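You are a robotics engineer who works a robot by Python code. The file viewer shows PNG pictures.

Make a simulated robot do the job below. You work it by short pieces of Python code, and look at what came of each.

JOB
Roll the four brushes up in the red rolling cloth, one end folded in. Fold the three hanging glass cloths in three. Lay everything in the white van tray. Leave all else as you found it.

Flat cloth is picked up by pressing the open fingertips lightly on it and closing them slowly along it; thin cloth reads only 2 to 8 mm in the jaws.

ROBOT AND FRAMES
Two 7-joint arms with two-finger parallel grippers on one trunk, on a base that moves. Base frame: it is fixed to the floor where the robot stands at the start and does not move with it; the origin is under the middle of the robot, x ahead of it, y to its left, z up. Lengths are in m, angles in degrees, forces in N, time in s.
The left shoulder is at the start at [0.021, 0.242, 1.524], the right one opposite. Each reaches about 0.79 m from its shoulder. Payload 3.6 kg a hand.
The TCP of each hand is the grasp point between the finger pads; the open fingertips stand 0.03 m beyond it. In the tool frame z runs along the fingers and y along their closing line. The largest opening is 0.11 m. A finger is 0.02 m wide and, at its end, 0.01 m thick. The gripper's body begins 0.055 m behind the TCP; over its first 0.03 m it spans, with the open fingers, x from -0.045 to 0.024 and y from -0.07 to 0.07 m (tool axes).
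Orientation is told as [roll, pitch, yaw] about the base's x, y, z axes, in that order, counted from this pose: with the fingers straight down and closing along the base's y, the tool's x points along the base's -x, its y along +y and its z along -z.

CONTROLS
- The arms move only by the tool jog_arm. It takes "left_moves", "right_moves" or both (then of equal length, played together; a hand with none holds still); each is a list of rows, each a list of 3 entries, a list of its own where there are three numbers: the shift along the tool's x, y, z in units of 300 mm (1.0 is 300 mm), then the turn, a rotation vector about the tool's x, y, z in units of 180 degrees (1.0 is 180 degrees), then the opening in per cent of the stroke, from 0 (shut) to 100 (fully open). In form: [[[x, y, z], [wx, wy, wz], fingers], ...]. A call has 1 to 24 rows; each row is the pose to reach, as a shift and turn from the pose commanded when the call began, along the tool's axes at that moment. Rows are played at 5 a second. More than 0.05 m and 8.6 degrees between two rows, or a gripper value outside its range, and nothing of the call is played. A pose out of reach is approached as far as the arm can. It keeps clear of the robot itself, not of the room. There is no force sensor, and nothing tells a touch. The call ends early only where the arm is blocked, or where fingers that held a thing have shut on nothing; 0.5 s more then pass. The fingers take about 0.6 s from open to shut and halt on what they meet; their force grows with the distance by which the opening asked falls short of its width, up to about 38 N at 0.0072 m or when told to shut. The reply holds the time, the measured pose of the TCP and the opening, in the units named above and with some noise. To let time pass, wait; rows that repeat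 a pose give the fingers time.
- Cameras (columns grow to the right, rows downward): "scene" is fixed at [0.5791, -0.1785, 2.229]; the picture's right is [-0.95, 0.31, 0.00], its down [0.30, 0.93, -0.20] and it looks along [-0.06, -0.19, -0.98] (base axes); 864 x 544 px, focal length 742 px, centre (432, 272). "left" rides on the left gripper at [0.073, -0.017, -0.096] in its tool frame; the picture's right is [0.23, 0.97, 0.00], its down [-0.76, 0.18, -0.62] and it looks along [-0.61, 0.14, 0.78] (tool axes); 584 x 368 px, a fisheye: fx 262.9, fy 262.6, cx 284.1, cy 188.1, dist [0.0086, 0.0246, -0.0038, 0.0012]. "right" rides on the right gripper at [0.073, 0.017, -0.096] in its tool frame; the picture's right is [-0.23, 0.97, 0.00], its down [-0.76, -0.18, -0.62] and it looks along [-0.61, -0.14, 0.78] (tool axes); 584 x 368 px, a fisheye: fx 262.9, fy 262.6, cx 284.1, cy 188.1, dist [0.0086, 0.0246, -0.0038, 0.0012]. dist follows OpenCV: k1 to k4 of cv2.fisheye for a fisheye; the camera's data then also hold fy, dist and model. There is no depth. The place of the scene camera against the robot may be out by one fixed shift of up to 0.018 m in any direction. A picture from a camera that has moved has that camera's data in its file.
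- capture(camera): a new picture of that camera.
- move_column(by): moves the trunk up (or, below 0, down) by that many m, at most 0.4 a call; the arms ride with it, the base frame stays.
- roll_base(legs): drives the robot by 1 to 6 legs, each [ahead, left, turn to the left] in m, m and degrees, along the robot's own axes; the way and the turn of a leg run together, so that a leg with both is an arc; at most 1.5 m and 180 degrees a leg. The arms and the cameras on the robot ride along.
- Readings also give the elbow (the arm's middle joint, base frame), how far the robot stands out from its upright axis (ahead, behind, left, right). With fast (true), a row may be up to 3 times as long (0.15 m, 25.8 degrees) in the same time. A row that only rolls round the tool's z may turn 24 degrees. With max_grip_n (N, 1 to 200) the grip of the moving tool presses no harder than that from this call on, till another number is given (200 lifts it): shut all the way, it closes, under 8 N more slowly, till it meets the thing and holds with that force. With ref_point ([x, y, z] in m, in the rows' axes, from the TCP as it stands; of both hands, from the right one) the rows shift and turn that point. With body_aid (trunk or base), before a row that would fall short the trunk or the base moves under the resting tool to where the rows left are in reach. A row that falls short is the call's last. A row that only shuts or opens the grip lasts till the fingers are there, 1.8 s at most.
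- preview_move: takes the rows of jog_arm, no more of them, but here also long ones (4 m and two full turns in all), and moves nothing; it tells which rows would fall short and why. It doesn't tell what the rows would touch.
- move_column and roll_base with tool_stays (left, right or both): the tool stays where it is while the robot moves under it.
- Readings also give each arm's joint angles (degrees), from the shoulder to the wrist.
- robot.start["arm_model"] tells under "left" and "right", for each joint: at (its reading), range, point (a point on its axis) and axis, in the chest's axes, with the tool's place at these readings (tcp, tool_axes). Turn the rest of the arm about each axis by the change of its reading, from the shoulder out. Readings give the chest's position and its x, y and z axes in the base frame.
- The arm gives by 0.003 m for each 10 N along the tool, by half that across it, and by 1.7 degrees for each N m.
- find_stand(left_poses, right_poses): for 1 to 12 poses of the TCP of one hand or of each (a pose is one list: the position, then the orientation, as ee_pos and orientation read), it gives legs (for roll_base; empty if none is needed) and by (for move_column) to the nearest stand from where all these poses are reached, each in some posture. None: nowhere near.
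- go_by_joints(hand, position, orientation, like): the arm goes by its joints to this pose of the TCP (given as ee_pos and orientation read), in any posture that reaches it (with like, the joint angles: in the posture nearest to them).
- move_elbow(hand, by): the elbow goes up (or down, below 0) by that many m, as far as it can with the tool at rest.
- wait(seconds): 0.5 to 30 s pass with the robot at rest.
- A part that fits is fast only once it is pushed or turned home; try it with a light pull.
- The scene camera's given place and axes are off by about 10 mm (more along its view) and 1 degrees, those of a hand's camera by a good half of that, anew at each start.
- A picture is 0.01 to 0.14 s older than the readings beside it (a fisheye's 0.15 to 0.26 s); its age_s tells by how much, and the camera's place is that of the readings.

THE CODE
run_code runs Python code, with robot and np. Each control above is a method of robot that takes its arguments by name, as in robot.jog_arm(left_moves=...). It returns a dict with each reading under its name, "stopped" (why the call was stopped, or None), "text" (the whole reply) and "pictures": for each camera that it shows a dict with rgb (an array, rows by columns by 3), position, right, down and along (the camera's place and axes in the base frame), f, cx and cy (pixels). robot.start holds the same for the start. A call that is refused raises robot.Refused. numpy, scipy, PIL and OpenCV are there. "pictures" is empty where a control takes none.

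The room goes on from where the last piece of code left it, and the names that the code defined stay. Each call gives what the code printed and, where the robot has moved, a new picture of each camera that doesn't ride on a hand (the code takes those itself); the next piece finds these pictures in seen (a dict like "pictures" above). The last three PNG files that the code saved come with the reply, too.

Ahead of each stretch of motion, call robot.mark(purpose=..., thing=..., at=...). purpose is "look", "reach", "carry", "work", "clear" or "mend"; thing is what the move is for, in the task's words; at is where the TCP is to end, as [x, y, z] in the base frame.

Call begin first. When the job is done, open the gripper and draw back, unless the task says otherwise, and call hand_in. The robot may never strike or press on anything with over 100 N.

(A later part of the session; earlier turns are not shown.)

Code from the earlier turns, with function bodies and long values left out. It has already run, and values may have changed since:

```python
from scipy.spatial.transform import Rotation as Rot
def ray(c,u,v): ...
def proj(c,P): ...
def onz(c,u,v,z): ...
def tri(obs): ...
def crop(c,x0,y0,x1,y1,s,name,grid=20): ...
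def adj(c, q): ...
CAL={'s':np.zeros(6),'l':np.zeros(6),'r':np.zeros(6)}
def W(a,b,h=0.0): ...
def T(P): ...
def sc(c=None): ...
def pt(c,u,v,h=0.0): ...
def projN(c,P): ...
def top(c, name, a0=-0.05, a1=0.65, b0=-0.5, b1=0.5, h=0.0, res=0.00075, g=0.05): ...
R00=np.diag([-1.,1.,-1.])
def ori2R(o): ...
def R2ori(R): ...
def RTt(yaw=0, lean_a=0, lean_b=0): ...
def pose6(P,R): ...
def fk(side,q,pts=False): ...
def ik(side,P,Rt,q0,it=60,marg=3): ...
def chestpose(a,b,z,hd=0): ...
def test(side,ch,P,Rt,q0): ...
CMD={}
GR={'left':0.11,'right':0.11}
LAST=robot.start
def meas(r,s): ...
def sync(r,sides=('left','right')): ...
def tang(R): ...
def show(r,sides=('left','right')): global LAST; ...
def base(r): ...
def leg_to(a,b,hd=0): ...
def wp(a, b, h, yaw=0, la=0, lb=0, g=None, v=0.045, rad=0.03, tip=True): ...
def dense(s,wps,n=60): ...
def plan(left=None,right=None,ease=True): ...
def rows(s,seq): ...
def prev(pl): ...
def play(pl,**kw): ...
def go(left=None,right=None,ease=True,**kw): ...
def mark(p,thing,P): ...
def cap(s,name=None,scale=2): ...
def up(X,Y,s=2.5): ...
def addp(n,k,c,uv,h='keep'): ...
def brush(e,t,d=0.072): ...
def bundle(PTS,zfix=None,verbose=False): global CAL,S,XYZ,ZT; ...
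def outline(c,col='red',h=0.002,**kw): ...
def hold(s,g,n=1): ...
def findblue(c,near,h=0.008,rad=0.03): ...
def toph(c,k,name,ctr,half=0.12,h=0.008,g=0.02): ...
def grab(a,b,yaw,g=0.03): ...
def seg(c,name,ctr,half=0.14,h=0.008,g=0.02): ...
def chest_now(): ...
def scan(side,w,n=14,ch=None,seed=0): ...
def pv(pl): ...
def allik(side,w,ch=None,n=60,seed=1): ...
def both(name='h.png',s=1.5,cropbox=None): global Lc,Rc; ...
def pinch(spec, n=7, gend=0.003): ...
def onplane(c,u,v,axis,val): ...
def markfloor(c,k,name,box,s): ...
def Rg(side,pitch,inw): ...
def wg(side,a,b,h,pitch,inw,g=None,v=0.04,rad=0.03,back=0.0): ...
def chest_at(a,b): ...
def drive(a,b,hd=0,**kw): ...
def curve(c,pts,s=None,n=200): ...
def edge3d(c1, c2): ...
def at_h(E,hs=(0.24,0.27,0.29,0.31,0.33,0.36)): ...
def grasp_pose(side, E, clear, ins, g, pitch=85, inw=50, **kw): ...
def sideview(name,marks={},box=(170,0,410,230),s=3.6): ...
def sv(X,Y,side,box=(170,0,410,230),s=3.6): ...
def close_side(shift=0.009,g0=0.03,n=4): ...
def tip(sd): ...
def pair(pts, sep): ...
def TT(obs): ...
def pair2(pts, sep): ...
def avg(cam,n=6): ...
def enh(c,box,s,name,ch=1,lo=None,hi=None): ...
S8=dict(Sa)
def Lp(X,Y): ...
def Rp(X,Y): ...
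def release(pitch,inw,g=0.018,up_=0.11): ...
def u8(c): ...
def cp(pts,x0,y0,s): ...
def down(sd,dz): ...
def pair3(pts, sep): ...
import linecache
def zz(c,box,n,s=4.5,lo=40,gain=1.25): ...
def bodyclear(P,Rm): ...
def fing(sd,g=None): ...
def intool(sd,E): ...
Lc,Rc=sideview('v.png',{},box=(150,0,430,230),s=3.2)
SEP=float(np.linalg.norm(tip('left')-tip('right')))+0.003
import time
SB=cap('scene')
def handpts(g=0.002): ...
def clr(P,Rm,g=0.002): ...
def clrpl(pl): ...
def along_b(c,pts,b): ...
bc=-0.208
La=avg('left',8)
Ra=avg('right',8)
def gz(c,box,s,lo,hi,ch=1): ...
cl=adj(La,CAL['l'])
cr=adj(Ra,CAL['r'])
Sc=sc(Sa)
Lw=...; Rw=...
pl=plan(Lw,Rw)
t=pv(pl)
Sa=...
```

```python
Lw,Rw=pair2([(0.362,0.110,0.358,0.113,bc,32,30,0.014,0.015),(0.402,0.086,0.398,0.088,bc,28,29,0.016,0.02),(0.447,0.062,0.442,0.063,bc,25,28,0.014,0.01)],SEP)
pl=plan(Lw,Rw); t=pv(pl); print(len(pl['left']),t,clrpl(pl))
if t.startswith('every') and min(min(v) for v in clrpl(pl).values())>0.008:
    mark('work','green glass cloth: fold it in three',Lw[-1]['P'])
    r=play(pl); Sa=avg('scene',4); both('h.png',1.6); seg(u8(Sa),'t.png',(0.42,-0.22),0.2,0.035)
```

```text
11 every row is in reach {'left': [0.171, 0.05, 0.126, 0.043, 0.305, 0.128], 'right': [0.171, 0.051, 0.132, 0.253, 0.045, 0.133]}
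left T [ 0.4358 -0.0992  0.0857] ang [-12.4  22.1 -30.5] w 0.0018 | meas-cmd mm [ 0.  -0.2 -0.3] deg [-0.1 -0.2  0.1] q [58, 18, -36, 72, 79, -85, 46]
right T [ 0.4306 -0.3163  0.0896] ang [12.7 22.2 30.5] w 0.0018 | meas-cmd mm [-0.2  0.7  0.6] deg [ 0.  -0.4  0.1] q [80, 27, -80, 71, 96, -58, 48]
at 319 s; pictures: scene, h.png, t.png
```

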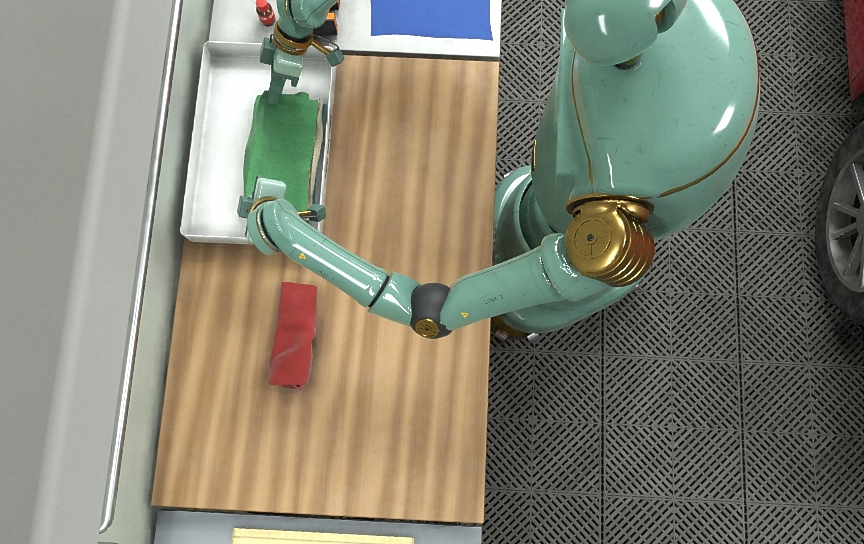

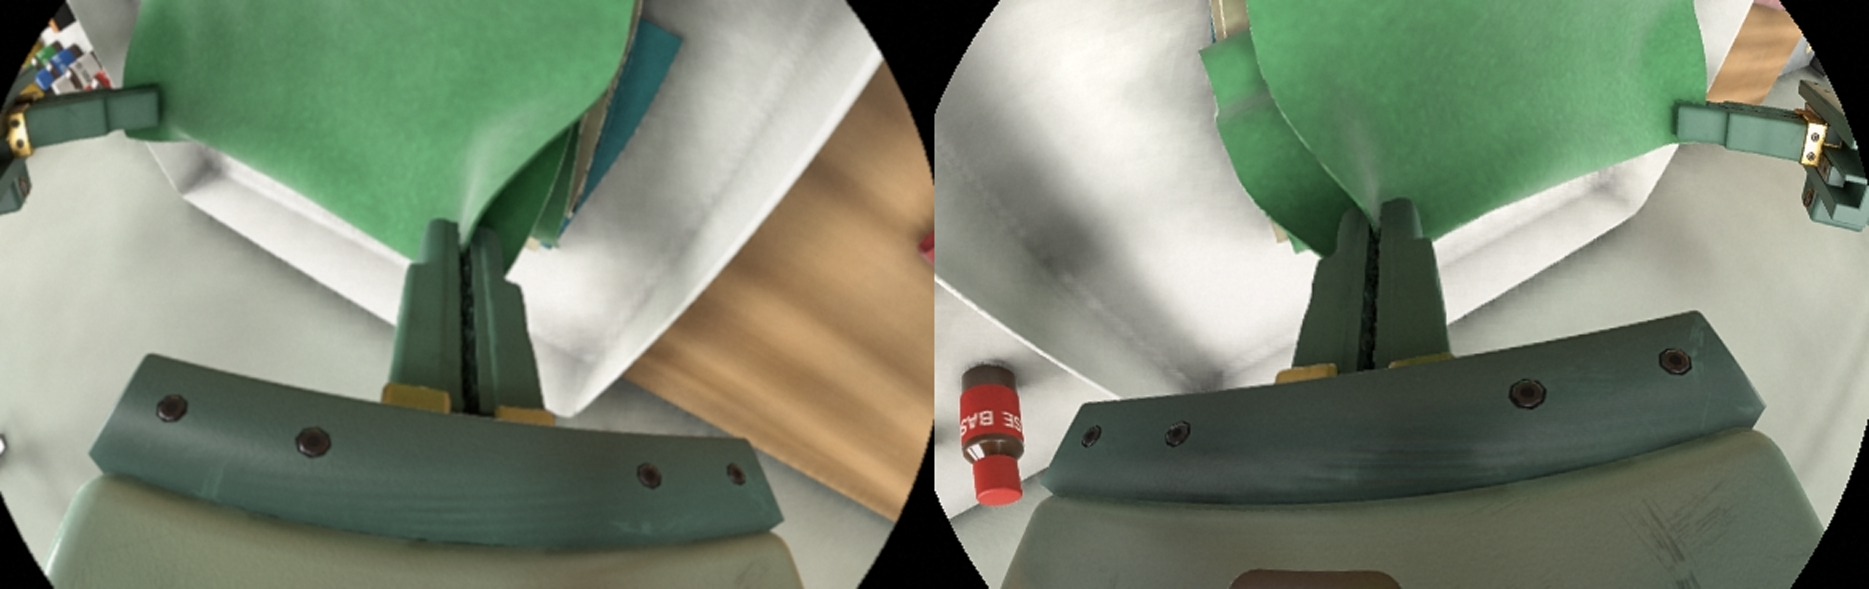

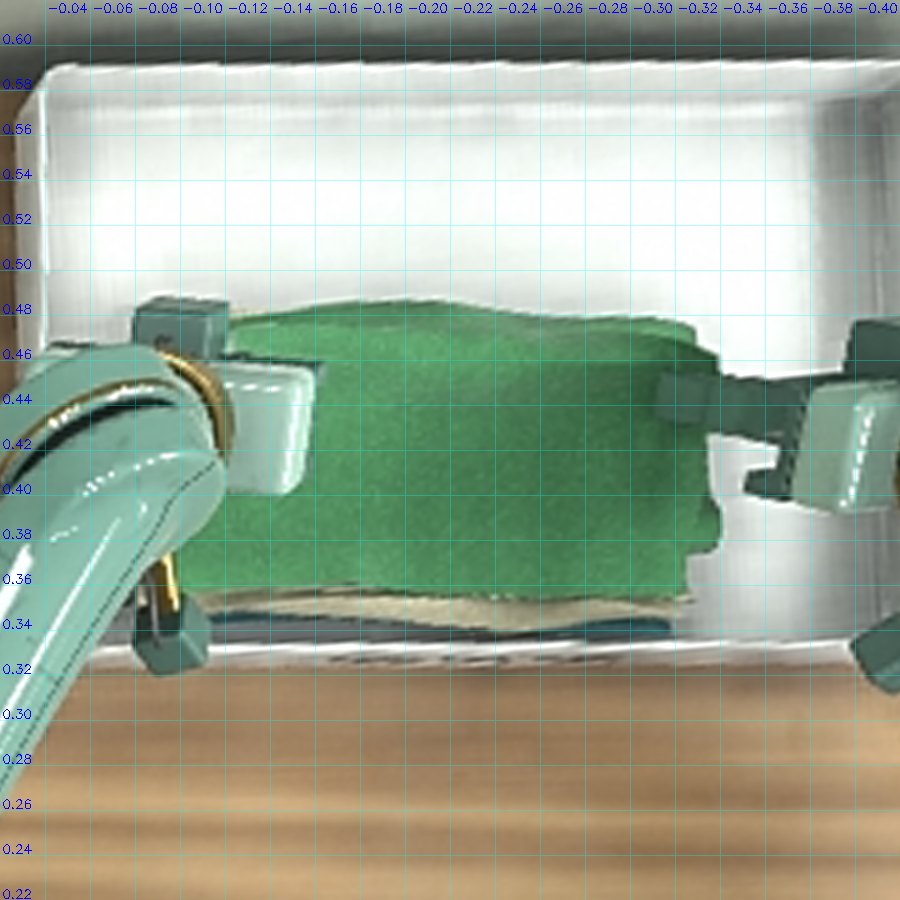

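```python
Lw,Rw=pair2([(0.458,0.049,0.455,0.050,bc,25,28,0.008,0.01)],SEP)
pl=plan(Lw,Rw,ease=False); print(clrpl(pl))
for s in pl: pl[s].append((pl[s][-1][0],pl[s][-1][1],0.018))
mark('work','green glass cloth: fold it in three',Lw[-1]['P'])
r=play(pl)
Lw,Rw=release(25,28,0.018,0.11)
Lw[0]['v']=Rw[0]['v']=0.008
pl=plan(Lw,Rw); t=pv(pl); print(len(pl['left']),t,clrpl(pl))
both('g.png',1.6)
if t.startswith('every'):
    mark('clear','green glass cloth',Lw[-1]['P'])
    r=play(pl); Sa=avg('scene',4); both('h.png',1.6); seg(u8(Sa),'t.png',(0.42,-0.22),0.2,0.035)
```

```text
{'left': [0.173, 0.064, 0.115, 0.031, 0.304, 0.117], 'right': [0.173, 0.037, 0.118, 0.253, 0.035, 0.12]}
left T [ 0.4473 -0.0993  0.0728] ang [-12.3  22.  -30.5] w 0.0178 | meas-cmd mm [ 0.5 -0.4 -0.2] deg [-0.1 -0.1  0.1] q [59, 16, -36, 66, 78, -83, 41]
right T [ 0.444  -0.3159  0.0758] ang [12.7 22.  30.6] w 0.0178 | meas-cmd mm [ 0.2  1.1 -0.2] deg [ 0.1 -0.2  0.2] q [79, 24, -79, 65, 98, -57, 43]
7 every row is in reach {'left': [0.113, 0.066, 0.113, 0.024, 0.301, 0.117], 'right': [0.113, 0.038, 0.116, 0.249, 0.033, 0.12]}
left T [ 0.4427 -0.034   0.1771] ang [-25.7  30.7 -43.4] w 0.0248 | meas-cmd mm [ 0.  -0.6 -0.8] deg [-0.2 -0.2 -0.1] q [57, 28, -26, 81, 89, -82, 33]
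right T [ 0.4399 -0.3819  0.1813] ang [25.5 30.6 43.2] w 0.0248 | meas-cmd mm [0.2 0.6 0.4] deg [0.1 0.  0.1] q [80, 40, -70, 81, 103, -52, 32]
at 322 s; pictures: scene, g.png, h.png, t.png
```

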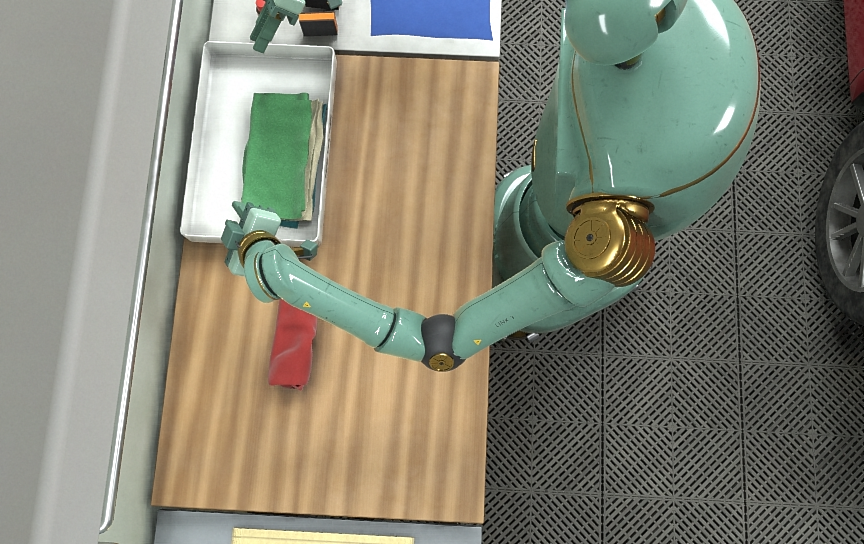

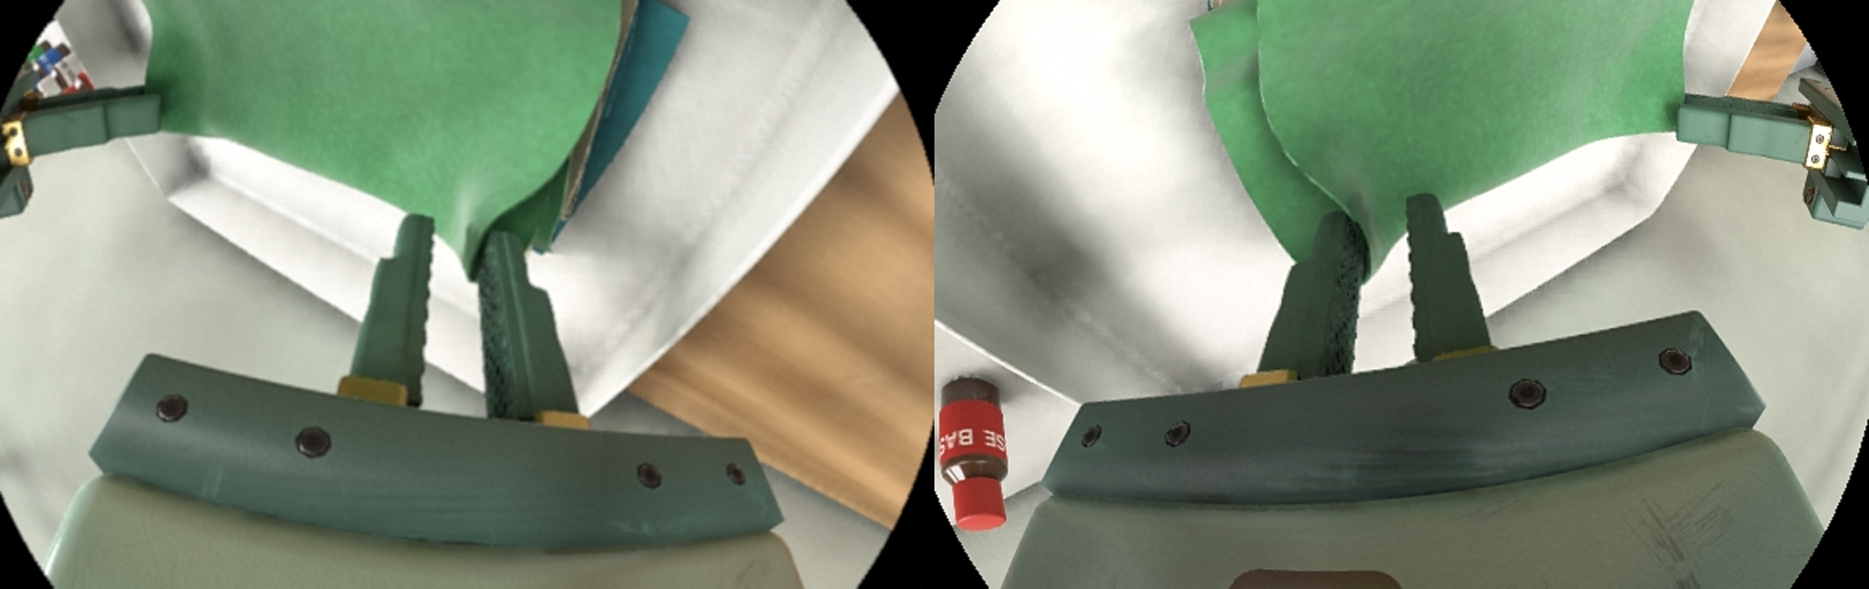

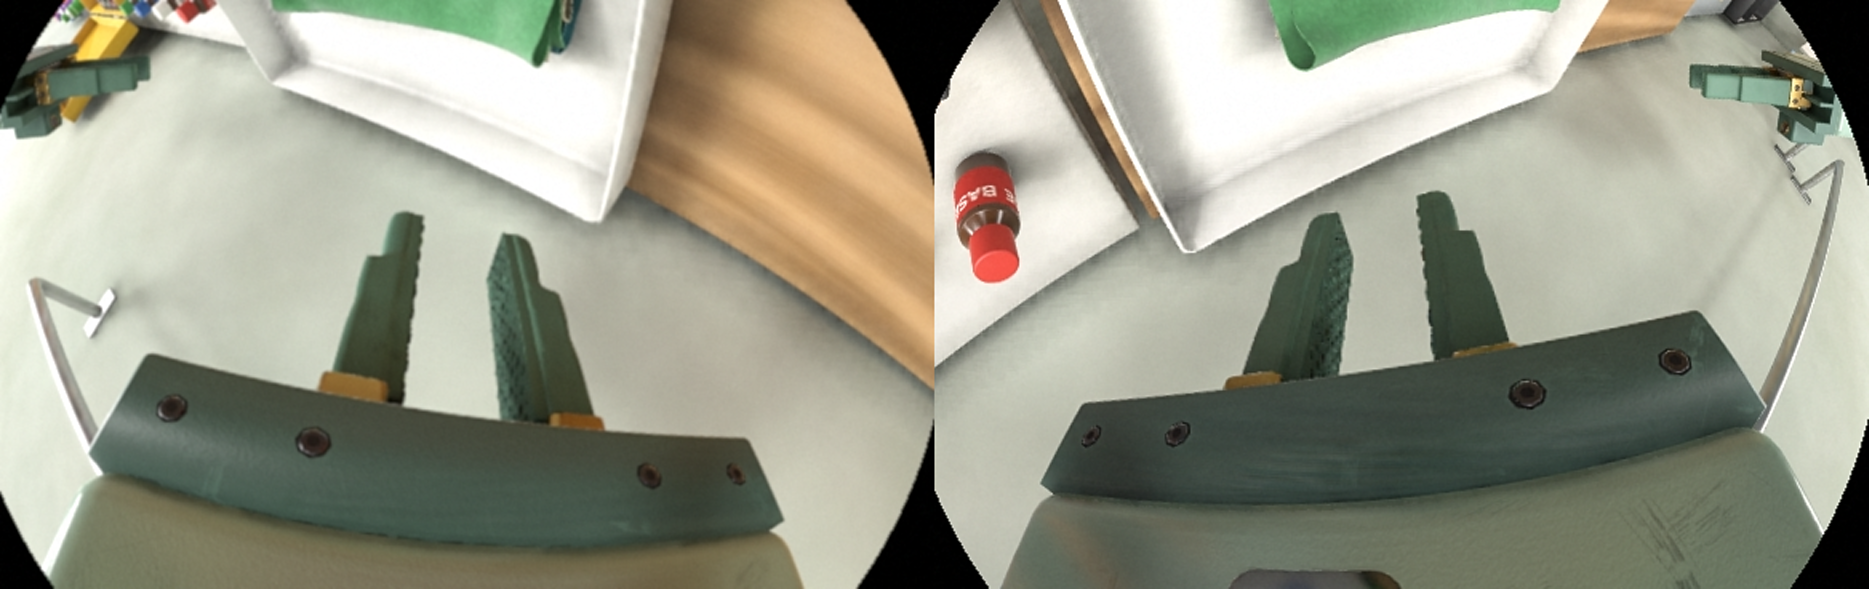

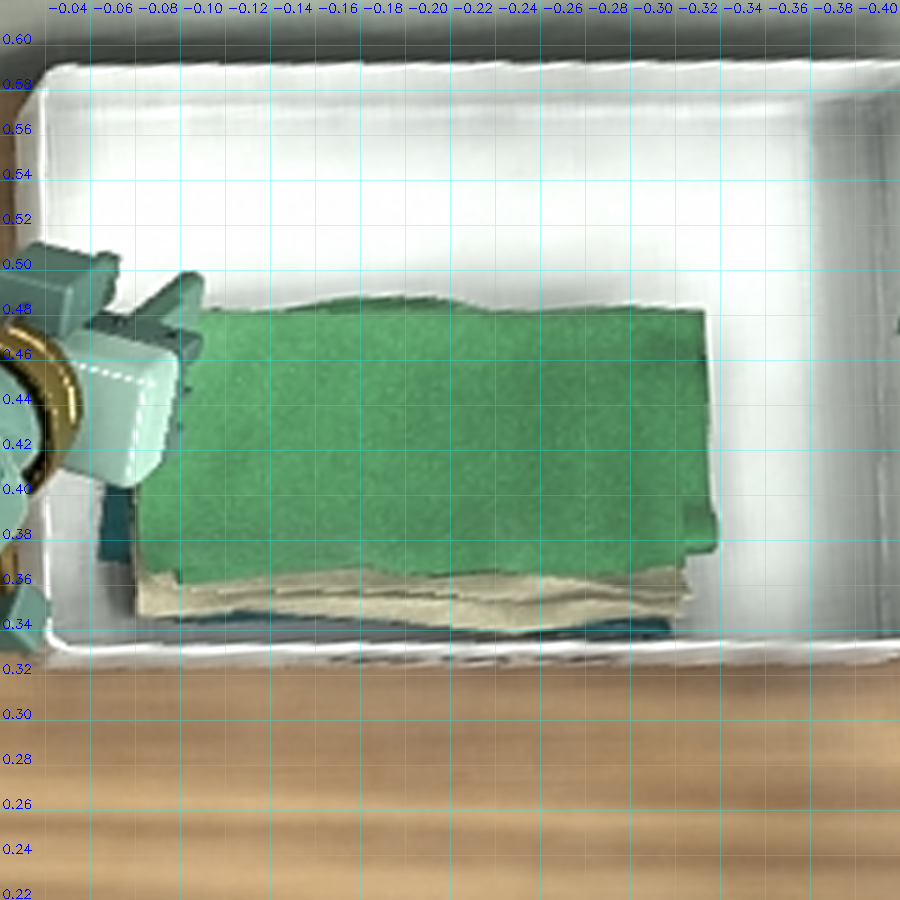

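```python
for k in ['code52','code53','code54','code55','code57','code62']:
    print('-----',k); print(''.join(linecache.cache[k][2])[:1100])
seg(u8(S8) if False else SB,'t.png',(0.36,0.13),0.15,0.015)
```

```text
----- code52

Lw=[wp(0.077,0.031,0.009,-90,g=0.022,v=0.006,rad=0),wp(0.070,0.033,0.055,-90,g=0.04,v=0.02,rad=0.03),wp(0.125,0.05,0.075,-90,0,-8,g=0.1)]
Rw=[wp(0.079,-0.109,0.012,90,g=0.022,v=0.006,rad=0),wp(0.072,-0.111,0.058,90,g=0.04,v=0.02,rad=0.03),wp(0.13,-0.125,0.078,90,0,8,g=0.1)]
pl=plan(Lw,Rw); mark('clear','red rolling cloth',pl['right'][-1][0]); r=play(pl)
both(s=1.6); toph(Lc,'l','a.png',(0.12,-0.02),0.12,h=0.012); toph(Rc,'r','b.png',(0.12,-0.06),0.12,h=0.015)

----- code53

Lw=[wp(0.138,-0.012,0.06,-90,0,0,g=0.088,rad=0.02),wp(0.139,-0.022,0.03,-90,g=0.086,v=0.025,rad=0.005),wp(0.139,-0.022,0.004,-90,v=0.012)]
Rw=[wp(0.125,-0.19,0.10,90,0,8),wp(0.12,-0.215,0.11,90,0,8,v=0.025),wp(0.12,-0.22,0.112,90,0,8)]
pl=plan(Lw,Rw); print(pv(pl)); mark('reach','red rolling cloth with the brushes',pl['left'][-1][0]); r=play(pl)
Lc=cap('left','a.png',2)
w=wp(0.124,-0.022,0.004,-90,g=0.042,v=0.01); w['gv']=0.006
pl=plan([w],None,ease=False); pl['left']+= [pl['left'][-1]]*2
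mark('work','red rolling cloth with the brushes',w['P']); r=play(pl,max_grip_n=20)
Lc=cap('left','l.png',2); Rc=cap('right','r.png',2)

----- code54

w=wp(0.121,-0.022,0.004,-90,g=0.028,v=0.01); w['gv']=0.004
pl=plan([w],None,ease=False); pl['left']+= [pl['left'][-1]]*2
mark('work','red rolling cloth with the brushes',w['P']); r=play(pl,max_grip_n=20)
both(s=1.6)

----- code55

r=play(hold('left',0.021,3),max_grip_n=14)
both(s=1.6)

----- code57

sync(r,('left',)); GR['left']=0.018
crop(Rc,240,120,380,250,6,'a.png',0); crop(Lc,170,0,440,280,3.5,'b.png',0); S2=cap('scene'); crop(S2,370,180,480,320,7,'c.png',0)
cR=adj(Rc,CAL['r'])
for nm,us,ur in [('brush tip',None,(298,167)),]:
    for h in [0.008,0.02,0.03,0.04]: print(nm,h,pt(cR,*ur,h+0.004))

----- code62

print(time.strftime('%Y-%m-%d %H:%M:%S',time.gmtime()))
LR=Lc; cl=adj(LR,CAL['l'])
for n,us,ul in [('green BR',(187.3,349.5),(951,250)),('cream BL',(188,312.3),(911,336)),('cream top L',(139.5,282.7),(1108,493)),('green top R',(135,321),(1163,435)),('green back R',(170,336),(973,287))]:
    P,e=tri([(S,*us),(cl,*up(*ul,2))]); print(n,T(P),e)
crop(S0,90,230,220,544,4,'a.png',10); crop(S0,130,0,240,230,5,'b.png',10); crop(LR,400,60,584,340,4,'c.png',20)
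at 322 s; pictures: t.png
```

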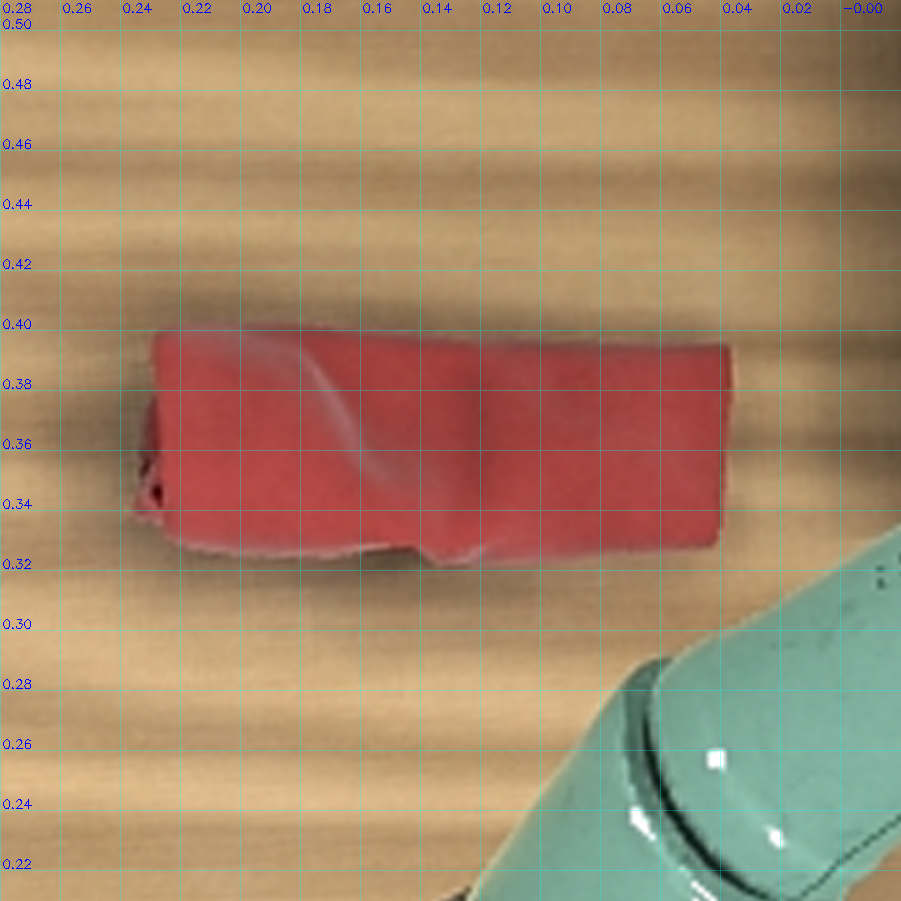

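```python
Lw=[wp(0.40,0.07,0.13,-55,15,-8,g=0.07,v=0.045,rad=0.05),wp(0.362,0.148,0.075,-91,0,0,g=0.092,v=0.035,rad=0.02),wp(0.362,0.148,0.045,-91,0,0,g=0.092,v=0.02)]
test=plan(Lw+[wp(0.362,0.148,0.004,-91),wp(0.37,0.14,0.11,-90,5,-4),wp(0.555,-0.17,0.10,-90,26,-3),wp(0.56,-0.17,0.045,-90,28,0),wp(0.533,-0.17,0.016,-90,28,0)])
print(pv(test))
pl=plan(Lw); t=pv(pl); print(len(pl['left']),t,clrpl(pl))
if t.startswith('every'):
    mark('reach','red rolling cloth with the brushes',Lw[-1]['P'])
    r=play(pl); Lc=cap('left','l.png',2); Sa=avg('scene',4); seg(u8(Sa),'t.png',(0.44,-0.22),0.2,0.035)
```

```text
left hand would fall short: row 21, 22, 23, 24 (row 21: the arm is stretched; short by 0.023 m and 1.0 degrees; the last pose is in reach with the trunk moved by -0.15 m; with body_aid the robot looks for a place from which the rows are in reach)
15 every row is in reach {'left': [0.106, 0.122, 0.179, 0.087, 0.38, 0.124]}
left T [0.3628 0.1479 0.0741] ang [-91.1  -0.1   0.2] w 0.092 | meas-cmd mm [ 0.8 -0.1 -0.9] deg [ 0.2  0.1 -0.1] q [63, 38, -41, 69, 99, -126, -31]
at 325 s; pictures: scene, l.png, t.png
```

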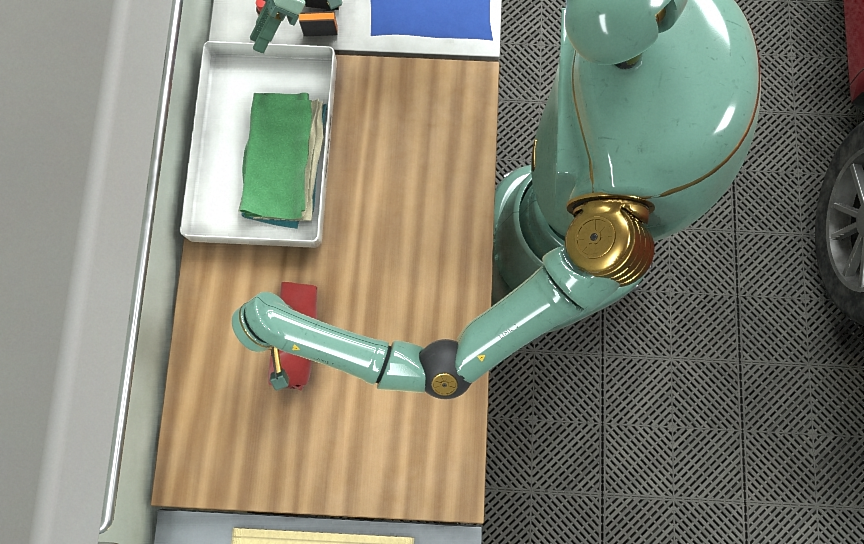

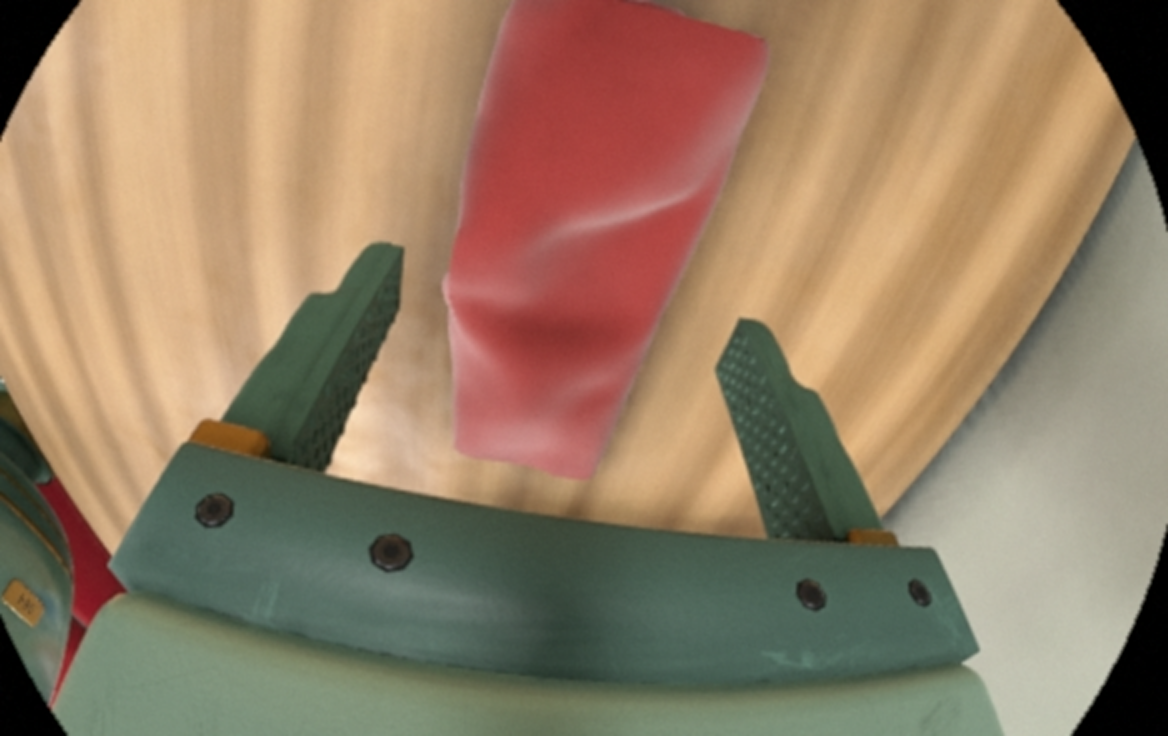

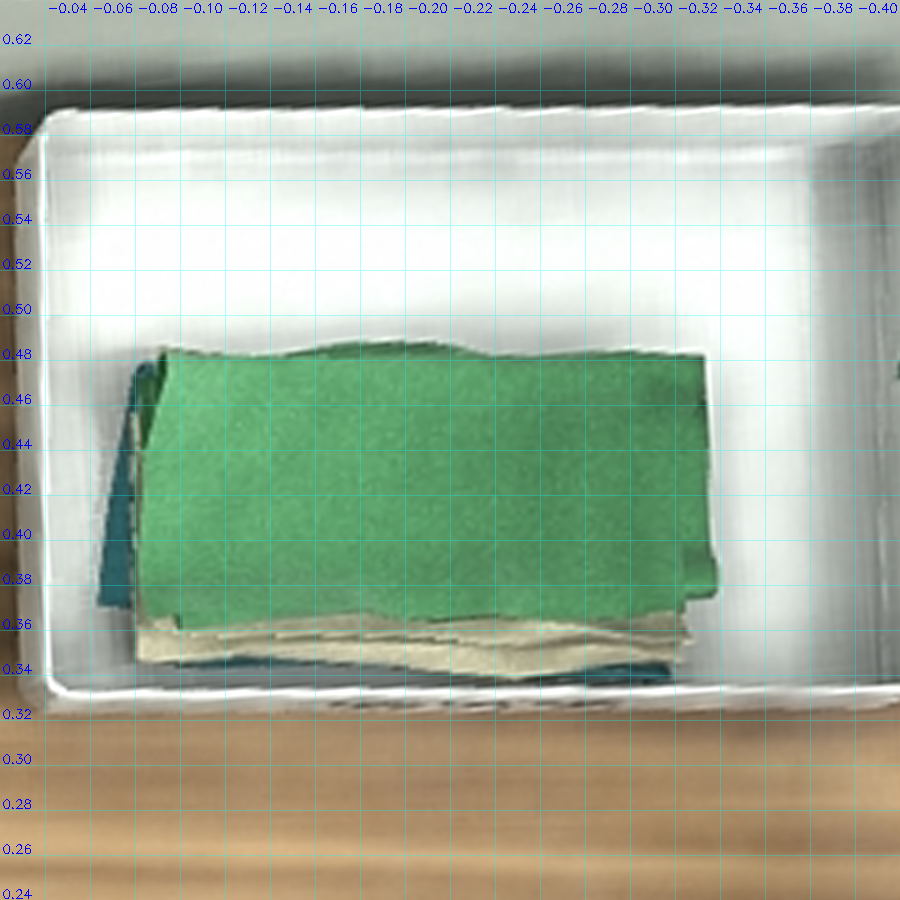

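```python
for dz in (0.06,0.08,0.10,0.12):
    test=plan([wp(0.37,0.14,0.11+dz,-90,5,-4),wp(0.555,-0.16,0.10+dz,-90,26,-3),wp(0.562,-0.16,0.045+dz,-90,28,0),wp(0.533,-0.16,0.012+dz,-90,28,0),wp(0.548,-0.16,0.02+dz,-90,28,0)])
    print(dz,pv(test)[:150])
print(T(LAST['left_elbow']),T(LAST['right_elbow'])); base(LAST)
cl=adj(Lc,CAL['l'])
print([np.round(pt(cl,*up(X,Y,2),0.01),3).tolist() for X,Y in [(445,285),(462,200),(705,230),(665,310),(458,450),(592,478),(766,40)]])
```

```text
0.06 left hand would fall short: row 11, 12, 13, 14 (row 11: the arm is stretched; short by 0.027 m and 2.0 degrees; the last pose is in reach with the tru
0.08 left hand would fall short: row 11, 12, 13, 14 (row 11: the arm is stretched; short by 0.024 m and 1.0 degrees; the last pose is in reach with the tru
0.1 left hand would fall short: row 12, 13, 14, 15 (row 12: the arm is stretched; short by 0.031 m and 2.0 degrees; the last pose is in reach with the tru
0.12 left hand would fall short: row 12, 13, 14, 15 (row 12: the arm is stretched; short by 0.031 m and 2.0 degrees; the last pose is in reach with the tru
[0.0802 0.2023 0.2283] [ 0.0941 -0.6418  0.2865]
base T [-0.2185 -0.2103] hd -0.9 chest [-0.1643 -0.2151  0.3637] 1.1843 out [0.69, 0.29, 0.5, 0.5] t 325.0
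[[0.321, 0.13, 0.01], [0.324, 0.161, 0.01], [0.402, 0.168, 0.01], [0.398, 0.136, 0.01], [0.333, 0.049, 0.01], [0.395, 0.044, 0.01], [0.4, 0.232, 0.01]]
at 325 s; pictures: scene
```

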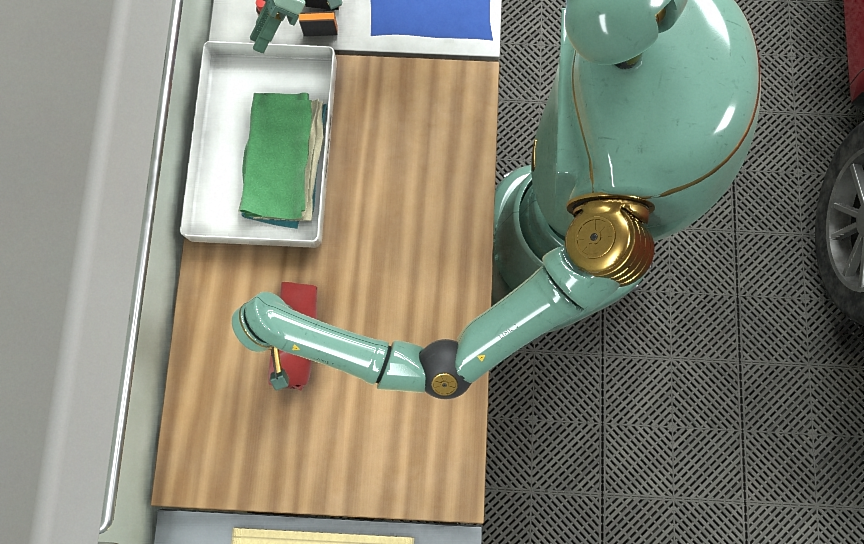

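```python
amL=robot.start['arm_model']['left']; print({k:(np.round(v,3).tolist() if not isinstance(v,(str,dict)) else v) for k,v in amL.items()} if isinstance(amL,dict) else amL)
print([k for k in LAST.keys()])
def pose(w):
    Rb=w['R']@R00.T; return list(map(float,w['P']))+list(map(float,Rot.from_matrix(Rb).as_euler('xyz',degrees=True)))
print(pose(dict(P=CMD['left'][0],R=CMD['left'][1])),LAST['left_ee_pos'],LAST['left_orientation'])
for la in (28,34):
  for b in (-0.14,-0.17):
    ps=[pose(wp(0.562,b,0.045,-90,la,0)),pose(wp(0.535,b,0.014,-90,la,0)),pose(wp(0.55,b,0.10,-90,la,-3))]
    r_=robot.find_stand(left_poses=ps); print(la,b,{k:r_[k] for k in r_ if k in('legs','by')}, r_['text'][:200])
```

```text
Traceback (most recent call last):
  File "code200", line 2, in <module>
    amL=robot.start['arm_model']['left']; print({k:(np.round(v,3).tolist() if not isinstance(v,(str,dict)) else v) for k,v in amL.items()} if isinstance(amL,dict) else amL)
                                                    ~~~~~~~~^^^^^
numpy._core._exceptions._UFuncOutputCastingError: Cannot cast ufunc 'multiply' output from dtype('float64') to dtype('bool') with casting rule 'same_kind'
at 325 s; pictures: none, as the robot has not moved
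```

```python
print(amL)
print([k for k in LAST.keys()])
def pose(w):
    Rb=w['R']@R00.T; return list(map(float,w['P']))+list(map(float,Rot.from_matrix(Rb).as_euler('xyz',degrees=True)))
print(np.round(pose(dict(P=CMD['left'][0],R=CMD['left'][1])),3),LAST.get('left_ee_pos'),LAST.get('left_orientation'))
for la in (28,34):
  for b in (-0.14,-0.17):
    ps=[pose(wp(0.562,b,0.045,-90,la,0)),pose(wp(0.535,b,0.014,-90,la,0)),pose(wp(0.55,b,0.10,-90,la,-3))]
    r_=robot.find_stand(left_poses=ps); print(la,b,{k:r_[k] for k in r_ if k in('legs','by')}, r_['text'][:200])
```

```text
{'at': [41.1, 8.49, -77.79, 82.7, 74.53, -103.82, 102.84], 'range': [[-66.0, 170.0], [-23.0, 147.0], [-147.0, 147.0], [2.0, 144.0], [-164.0, 164.0], [-164.0, 164.0], [-172.0, 172.0]], 'point': [[0.0196, 0.1738, 0.0002], [0.0196, 0.2418, 0.0002], [0.0805, 0.2556, -0.0695], [0.2299, 0.2597, -0.2314], [0.2787, 0.1809, -0.259], [0.3442, -0.0032, -0.2716], [0.3442, -0.0036, -0.3266]], 'axis': [[0.0, -1.0, 0.0001], [0.7534, 0.0001, 0.6576], [-0.6504, -0.1476, 0.7452], [-0.7158, -0.2092, -0.6662], [-0.3348, 0.9401, 0.0646], [-0.8442, 0.1972, 0.4985], [-0.0004, 0.0067, 1.0]], 'slides': [False, False, False, False, False, False, False], 'tcp': [0.3443, -0.0045, -0.4616], 'tool_axes': [[-1.0, 0.0016, -0.0004], [0.0016, 1.0, -0.0067], [0.0004, -0.0067, -1.0]]}
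['stopped', 'text', 'time', 'left_ee_pos', 'left_orientation', 'left_width', 'left_joint angles', 'left_elbow', 'right_ee_pos', 'right_orientation', 'right_width', 'right_joint angles', 'right_elbow', "left joints allow a turn about the tool's z of", 'trunk travel left (down, up)', 'robot x, y, heading', 'stands out', 'chest position', 'chest axes', 'pictures']
[   0.763   -0.416    0.896    0.       0.    -112.4  ] [0.7632, -0.4169, 0.8947] [-0.1, 0.2, -112.5]
28 -0.14 {'legs': [[0.0, 0.0, -30.0]], 'by': -0.1} legs: [[0.0, 0.0, -30.0]]
by: -0.1
28 -0.17 {'legs': [[0.0, 0.0, -30.0]], 'by': -0.1} legs: [[0.0, 0.0, -30.0]]
by: -0.1
34 -0.14 {'legs': [[0.0, 0.0, -30.0]], 'by': -0.1} legs: [[0.0, 0.0, -30.0]]
by: -0.1
34 -0.17 {'legs': [[0.0, 0.0, -30.0]], 'by': -0.1} legs: [[0.0, 0.0, -30.0]]
by: -0.1
at 325 s; pictures: scene
```

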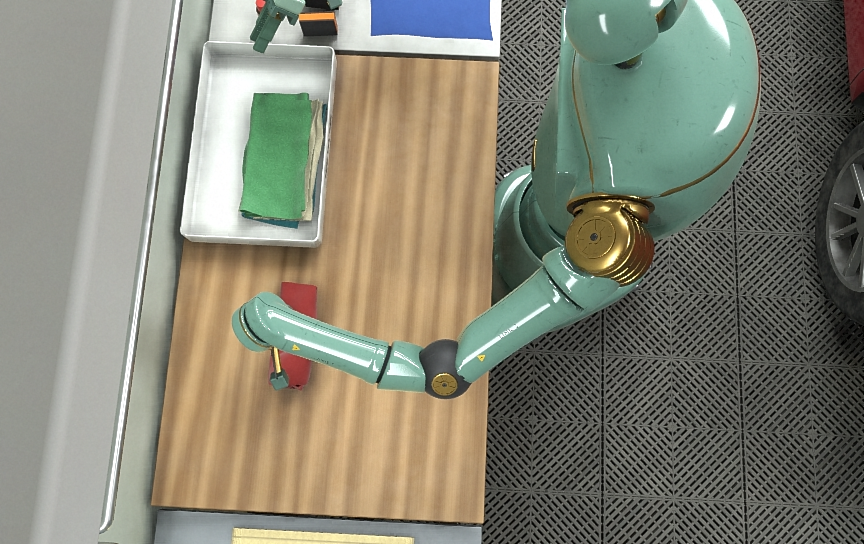

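```python
xyh=LAST['robot x, y, heading']; print(xyh, robot.start['stands out'])
C=np.array([xyh[0],xyh[1],0.0]); Rz=Rot.from_euler('z',16,degrees=True).as_matrix()
def turned(w): d=dict(w); d['P']=C+Rz@(w['P']-C); d['R']=Rz@w['R']; return d
seq=[wp(0.362,0.148,0.004,-91),wp(0.37,0.14,0.11,-90,5,-4),wp(0.555,-0.17,0.10,-90,26,-3),wp(0.562,-0.17,0.045,-90,28,0),wp(0.533,-0.17,0.012,-90,28,0),wp(0.548,-0.17,0.02,-90,28,0)]
t=pv(plan([turned(w) for w in seq])); print(t)
if t.startswith('every'):
    mark('reach','red rolling cloth with the brushes',CMD['left'][0])
    r=robot.roll_base(legs=[[0,0,-16]],tool_stays='both'); show(r); sync(r); base(r); print(r['text'][:300])
    Lc=cap('left','l.png',2); cl=adj(Lc,CAL['l'])
```

```text
[0.0913, -0.5383, -22.3] [0.4, 0.28, 0.32, 0.38]
every row is in reach
left T [0.3642 0.145  0.0744] ang [-91.5   0.2  -0. ] w 0.092 | meas-cmd mm [ 2.2 -3.  -0.6] deg [-0.  -0.2 -0.5] q [40, 68, -29, 87, 108, -113, -30]
right T [ 0.4393 -0.3846  0.1812] ang [25.3 31.1 43.1] w 0.0248 | meas-cmd mm [-0.4 -2.1  0.3] deg [ 0.1 -0.3 -0.4] q [83, 10, -68, 53, 108, -59, 17]
base T [-0.2191 -0.2118] hd -16.9 chest [-0.166  -0.2303  0.3621] 1.1827 out [0.71, 0.3, 0.61, 0.35] t 327.9
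time: 327.9
left_ee_pos: [0.7635, -0.4201, 0.895]
left_orientation: [0.2, 0.0, -112.9]
left_width: 0.092
left_joint angles: [39.5, 68.1, -29.0, 87.4, 108.1, -112.9, -29.5]
left_elbow: [0.543, -0.23, 1.082]
right_ee_pos: [0.6402, -0.9406, 1.0018]
right_orientation: [36.1, -39.3, -21.9]
right_width: 0
at 328 s; pictures: scene, l.png
```

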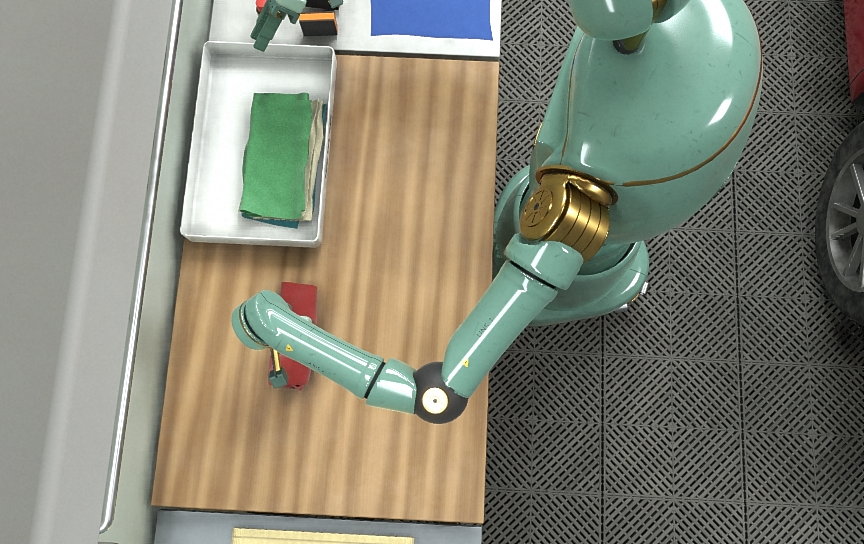

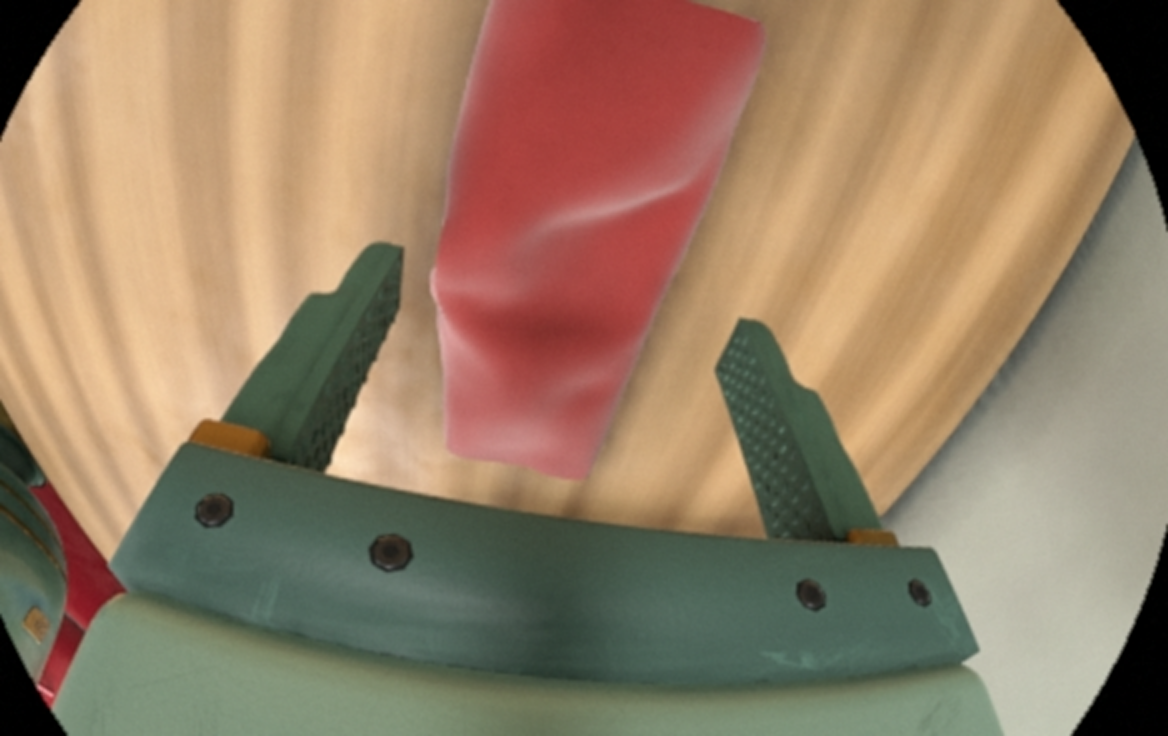

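```python
print([np.round(pt(cl,*up(X,Y,2),0.01),3).tolist() for X,Y in [(431,280),(448,200),(702,220),(662,305),(449,450),(587,478),(763,22)]])
GR['left']=0.092
w=wp(0.358,0.148,0.0035,-91,g=0.020,v=0.01); w['gv']=0.007
pl=plan([wp(0.362,0.148,0.02,-91,g=0.092,v=0.016,rad=0),wp(0.362,0.148,0.0035,-91,g=0.092,v=0.01,rad=0),w],None,ease=False)
pl['left']+=[(pl['left'][-1][0],pl['left'][-1][1],0.0)]
print(len(pl['left']),[round(q[2],3) for q in pl['left']])
mark('reach','red rolling cloth with the brushes',w['P'])
r=play(pl,max_grip_n=16)
Lc=cap('left','l.png',2); SB=cap('scene'); seg(SB,'t.png',(0.36,0.13),0.15,0.02)
```

```text
[[0.318, 0.128, 0.01], [0.321, 0.158, 0.01], [0.402, 0.168, 0.01], [0.399, 0.134, 0.01], [0.33, 0.044, 0.01], [0.394, 0.039, 0.01], [0.4, 0.234, 0.01]]
15 [0.092, 0.092, 0.092, 0.087, 0.081, 0.074, 0.067, 0.06, 0.054, 0.047, 0.04, 0.033, 0.027, 0.02, 0.0]
left T [0.3579 0.1478 0.0348] ang [-90.9   0.1  -0. ] w 0.0203 | meas-cmd mm [-0.1 -0.2  1.3] deg [-0.  -0.1  0.1] q [35, 67, -29, 86, 103, -106, -33]
at 339 s; pictures: scene, l.png, t.png
```

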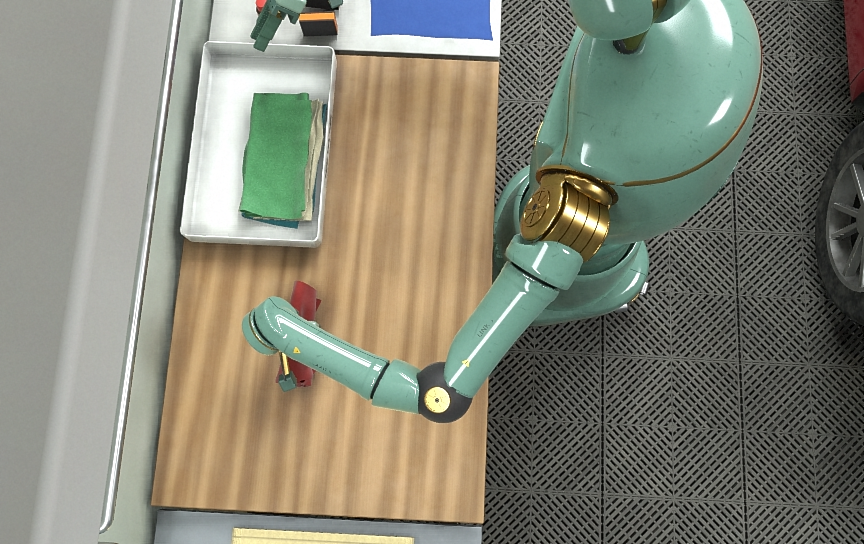

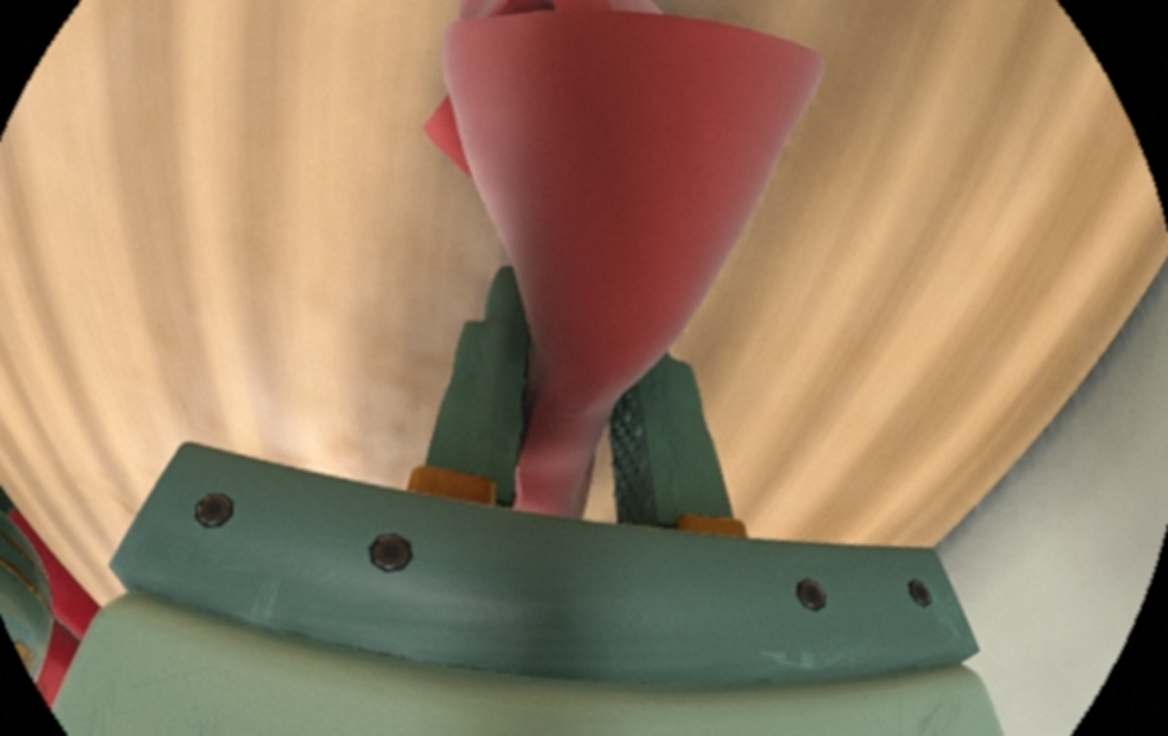

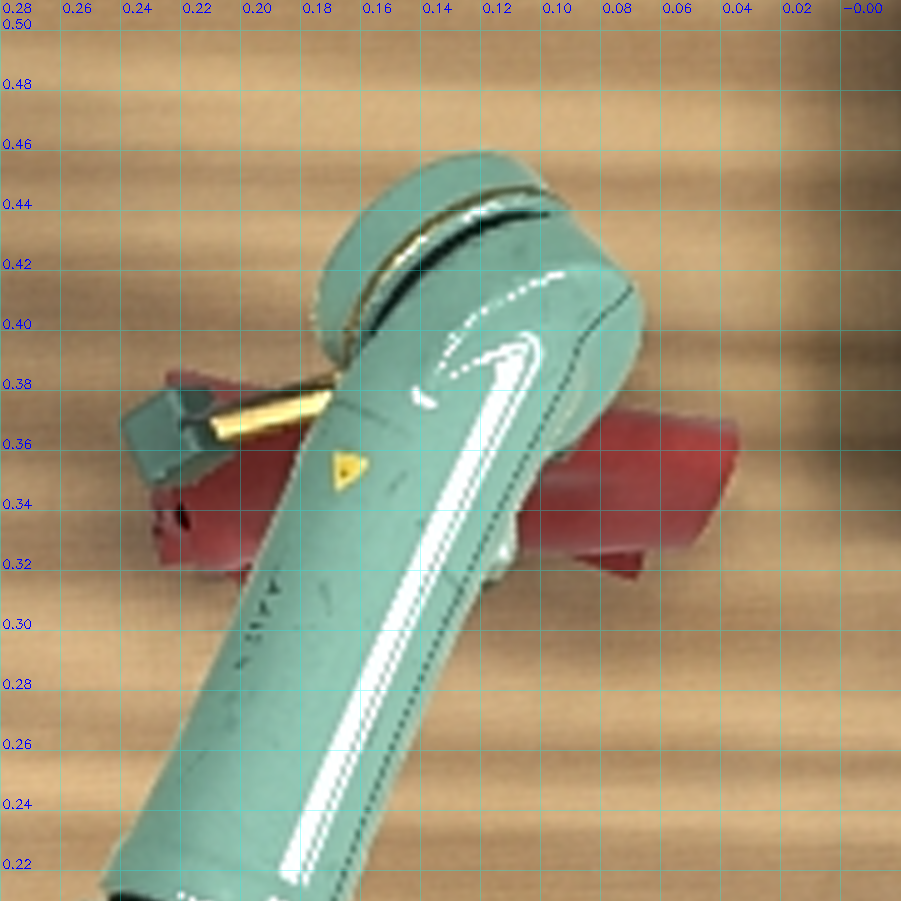

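```python
Lw=[wp(0.360,0.148,0.05,-91,2,-3,v=0.016,rad=0.02),wp(0.385,0.11,0.115,-90,8,-4,v=0.025,rad=0.04),wp(0.52,-0.12,0.115,-90,20,-4,v=0.032,rad=0.04),wp(0.555,-0.17,0.082,-90,25,-2,v=0.018)]
pl=plan(Lw); t=pv(pl); print(len(pl['left']),t,clrpl(pl))
if t.startswith('every'):
    mark('carry','red rolling cloth with the brushes',Lw[-1]['P'])
    r=play(pl); both('h.png',1.6); SB=cap('scene'); seg(SB,'t.png',(0.48,-0.2),0.2,0.08); crop(Rc,250,0,470,150,5,'r.png',10)
```

```text
19 every row is in reach {'left': [0.097, 0.131, 0.038, 0.056, 0.225, 0.017]}
left T [ 0.5421 -0.17    0.1093] ang [-89.9  24.9  -1.9] w 0.0168 | meas-cmd mm [-0.2 -1.   0.1] deg [0.1 0.1 0.1] q [74, 19, -47, 51, 64, -94, -24]
at 344 s; pictures: scene, h.png, t.png, r.png
```

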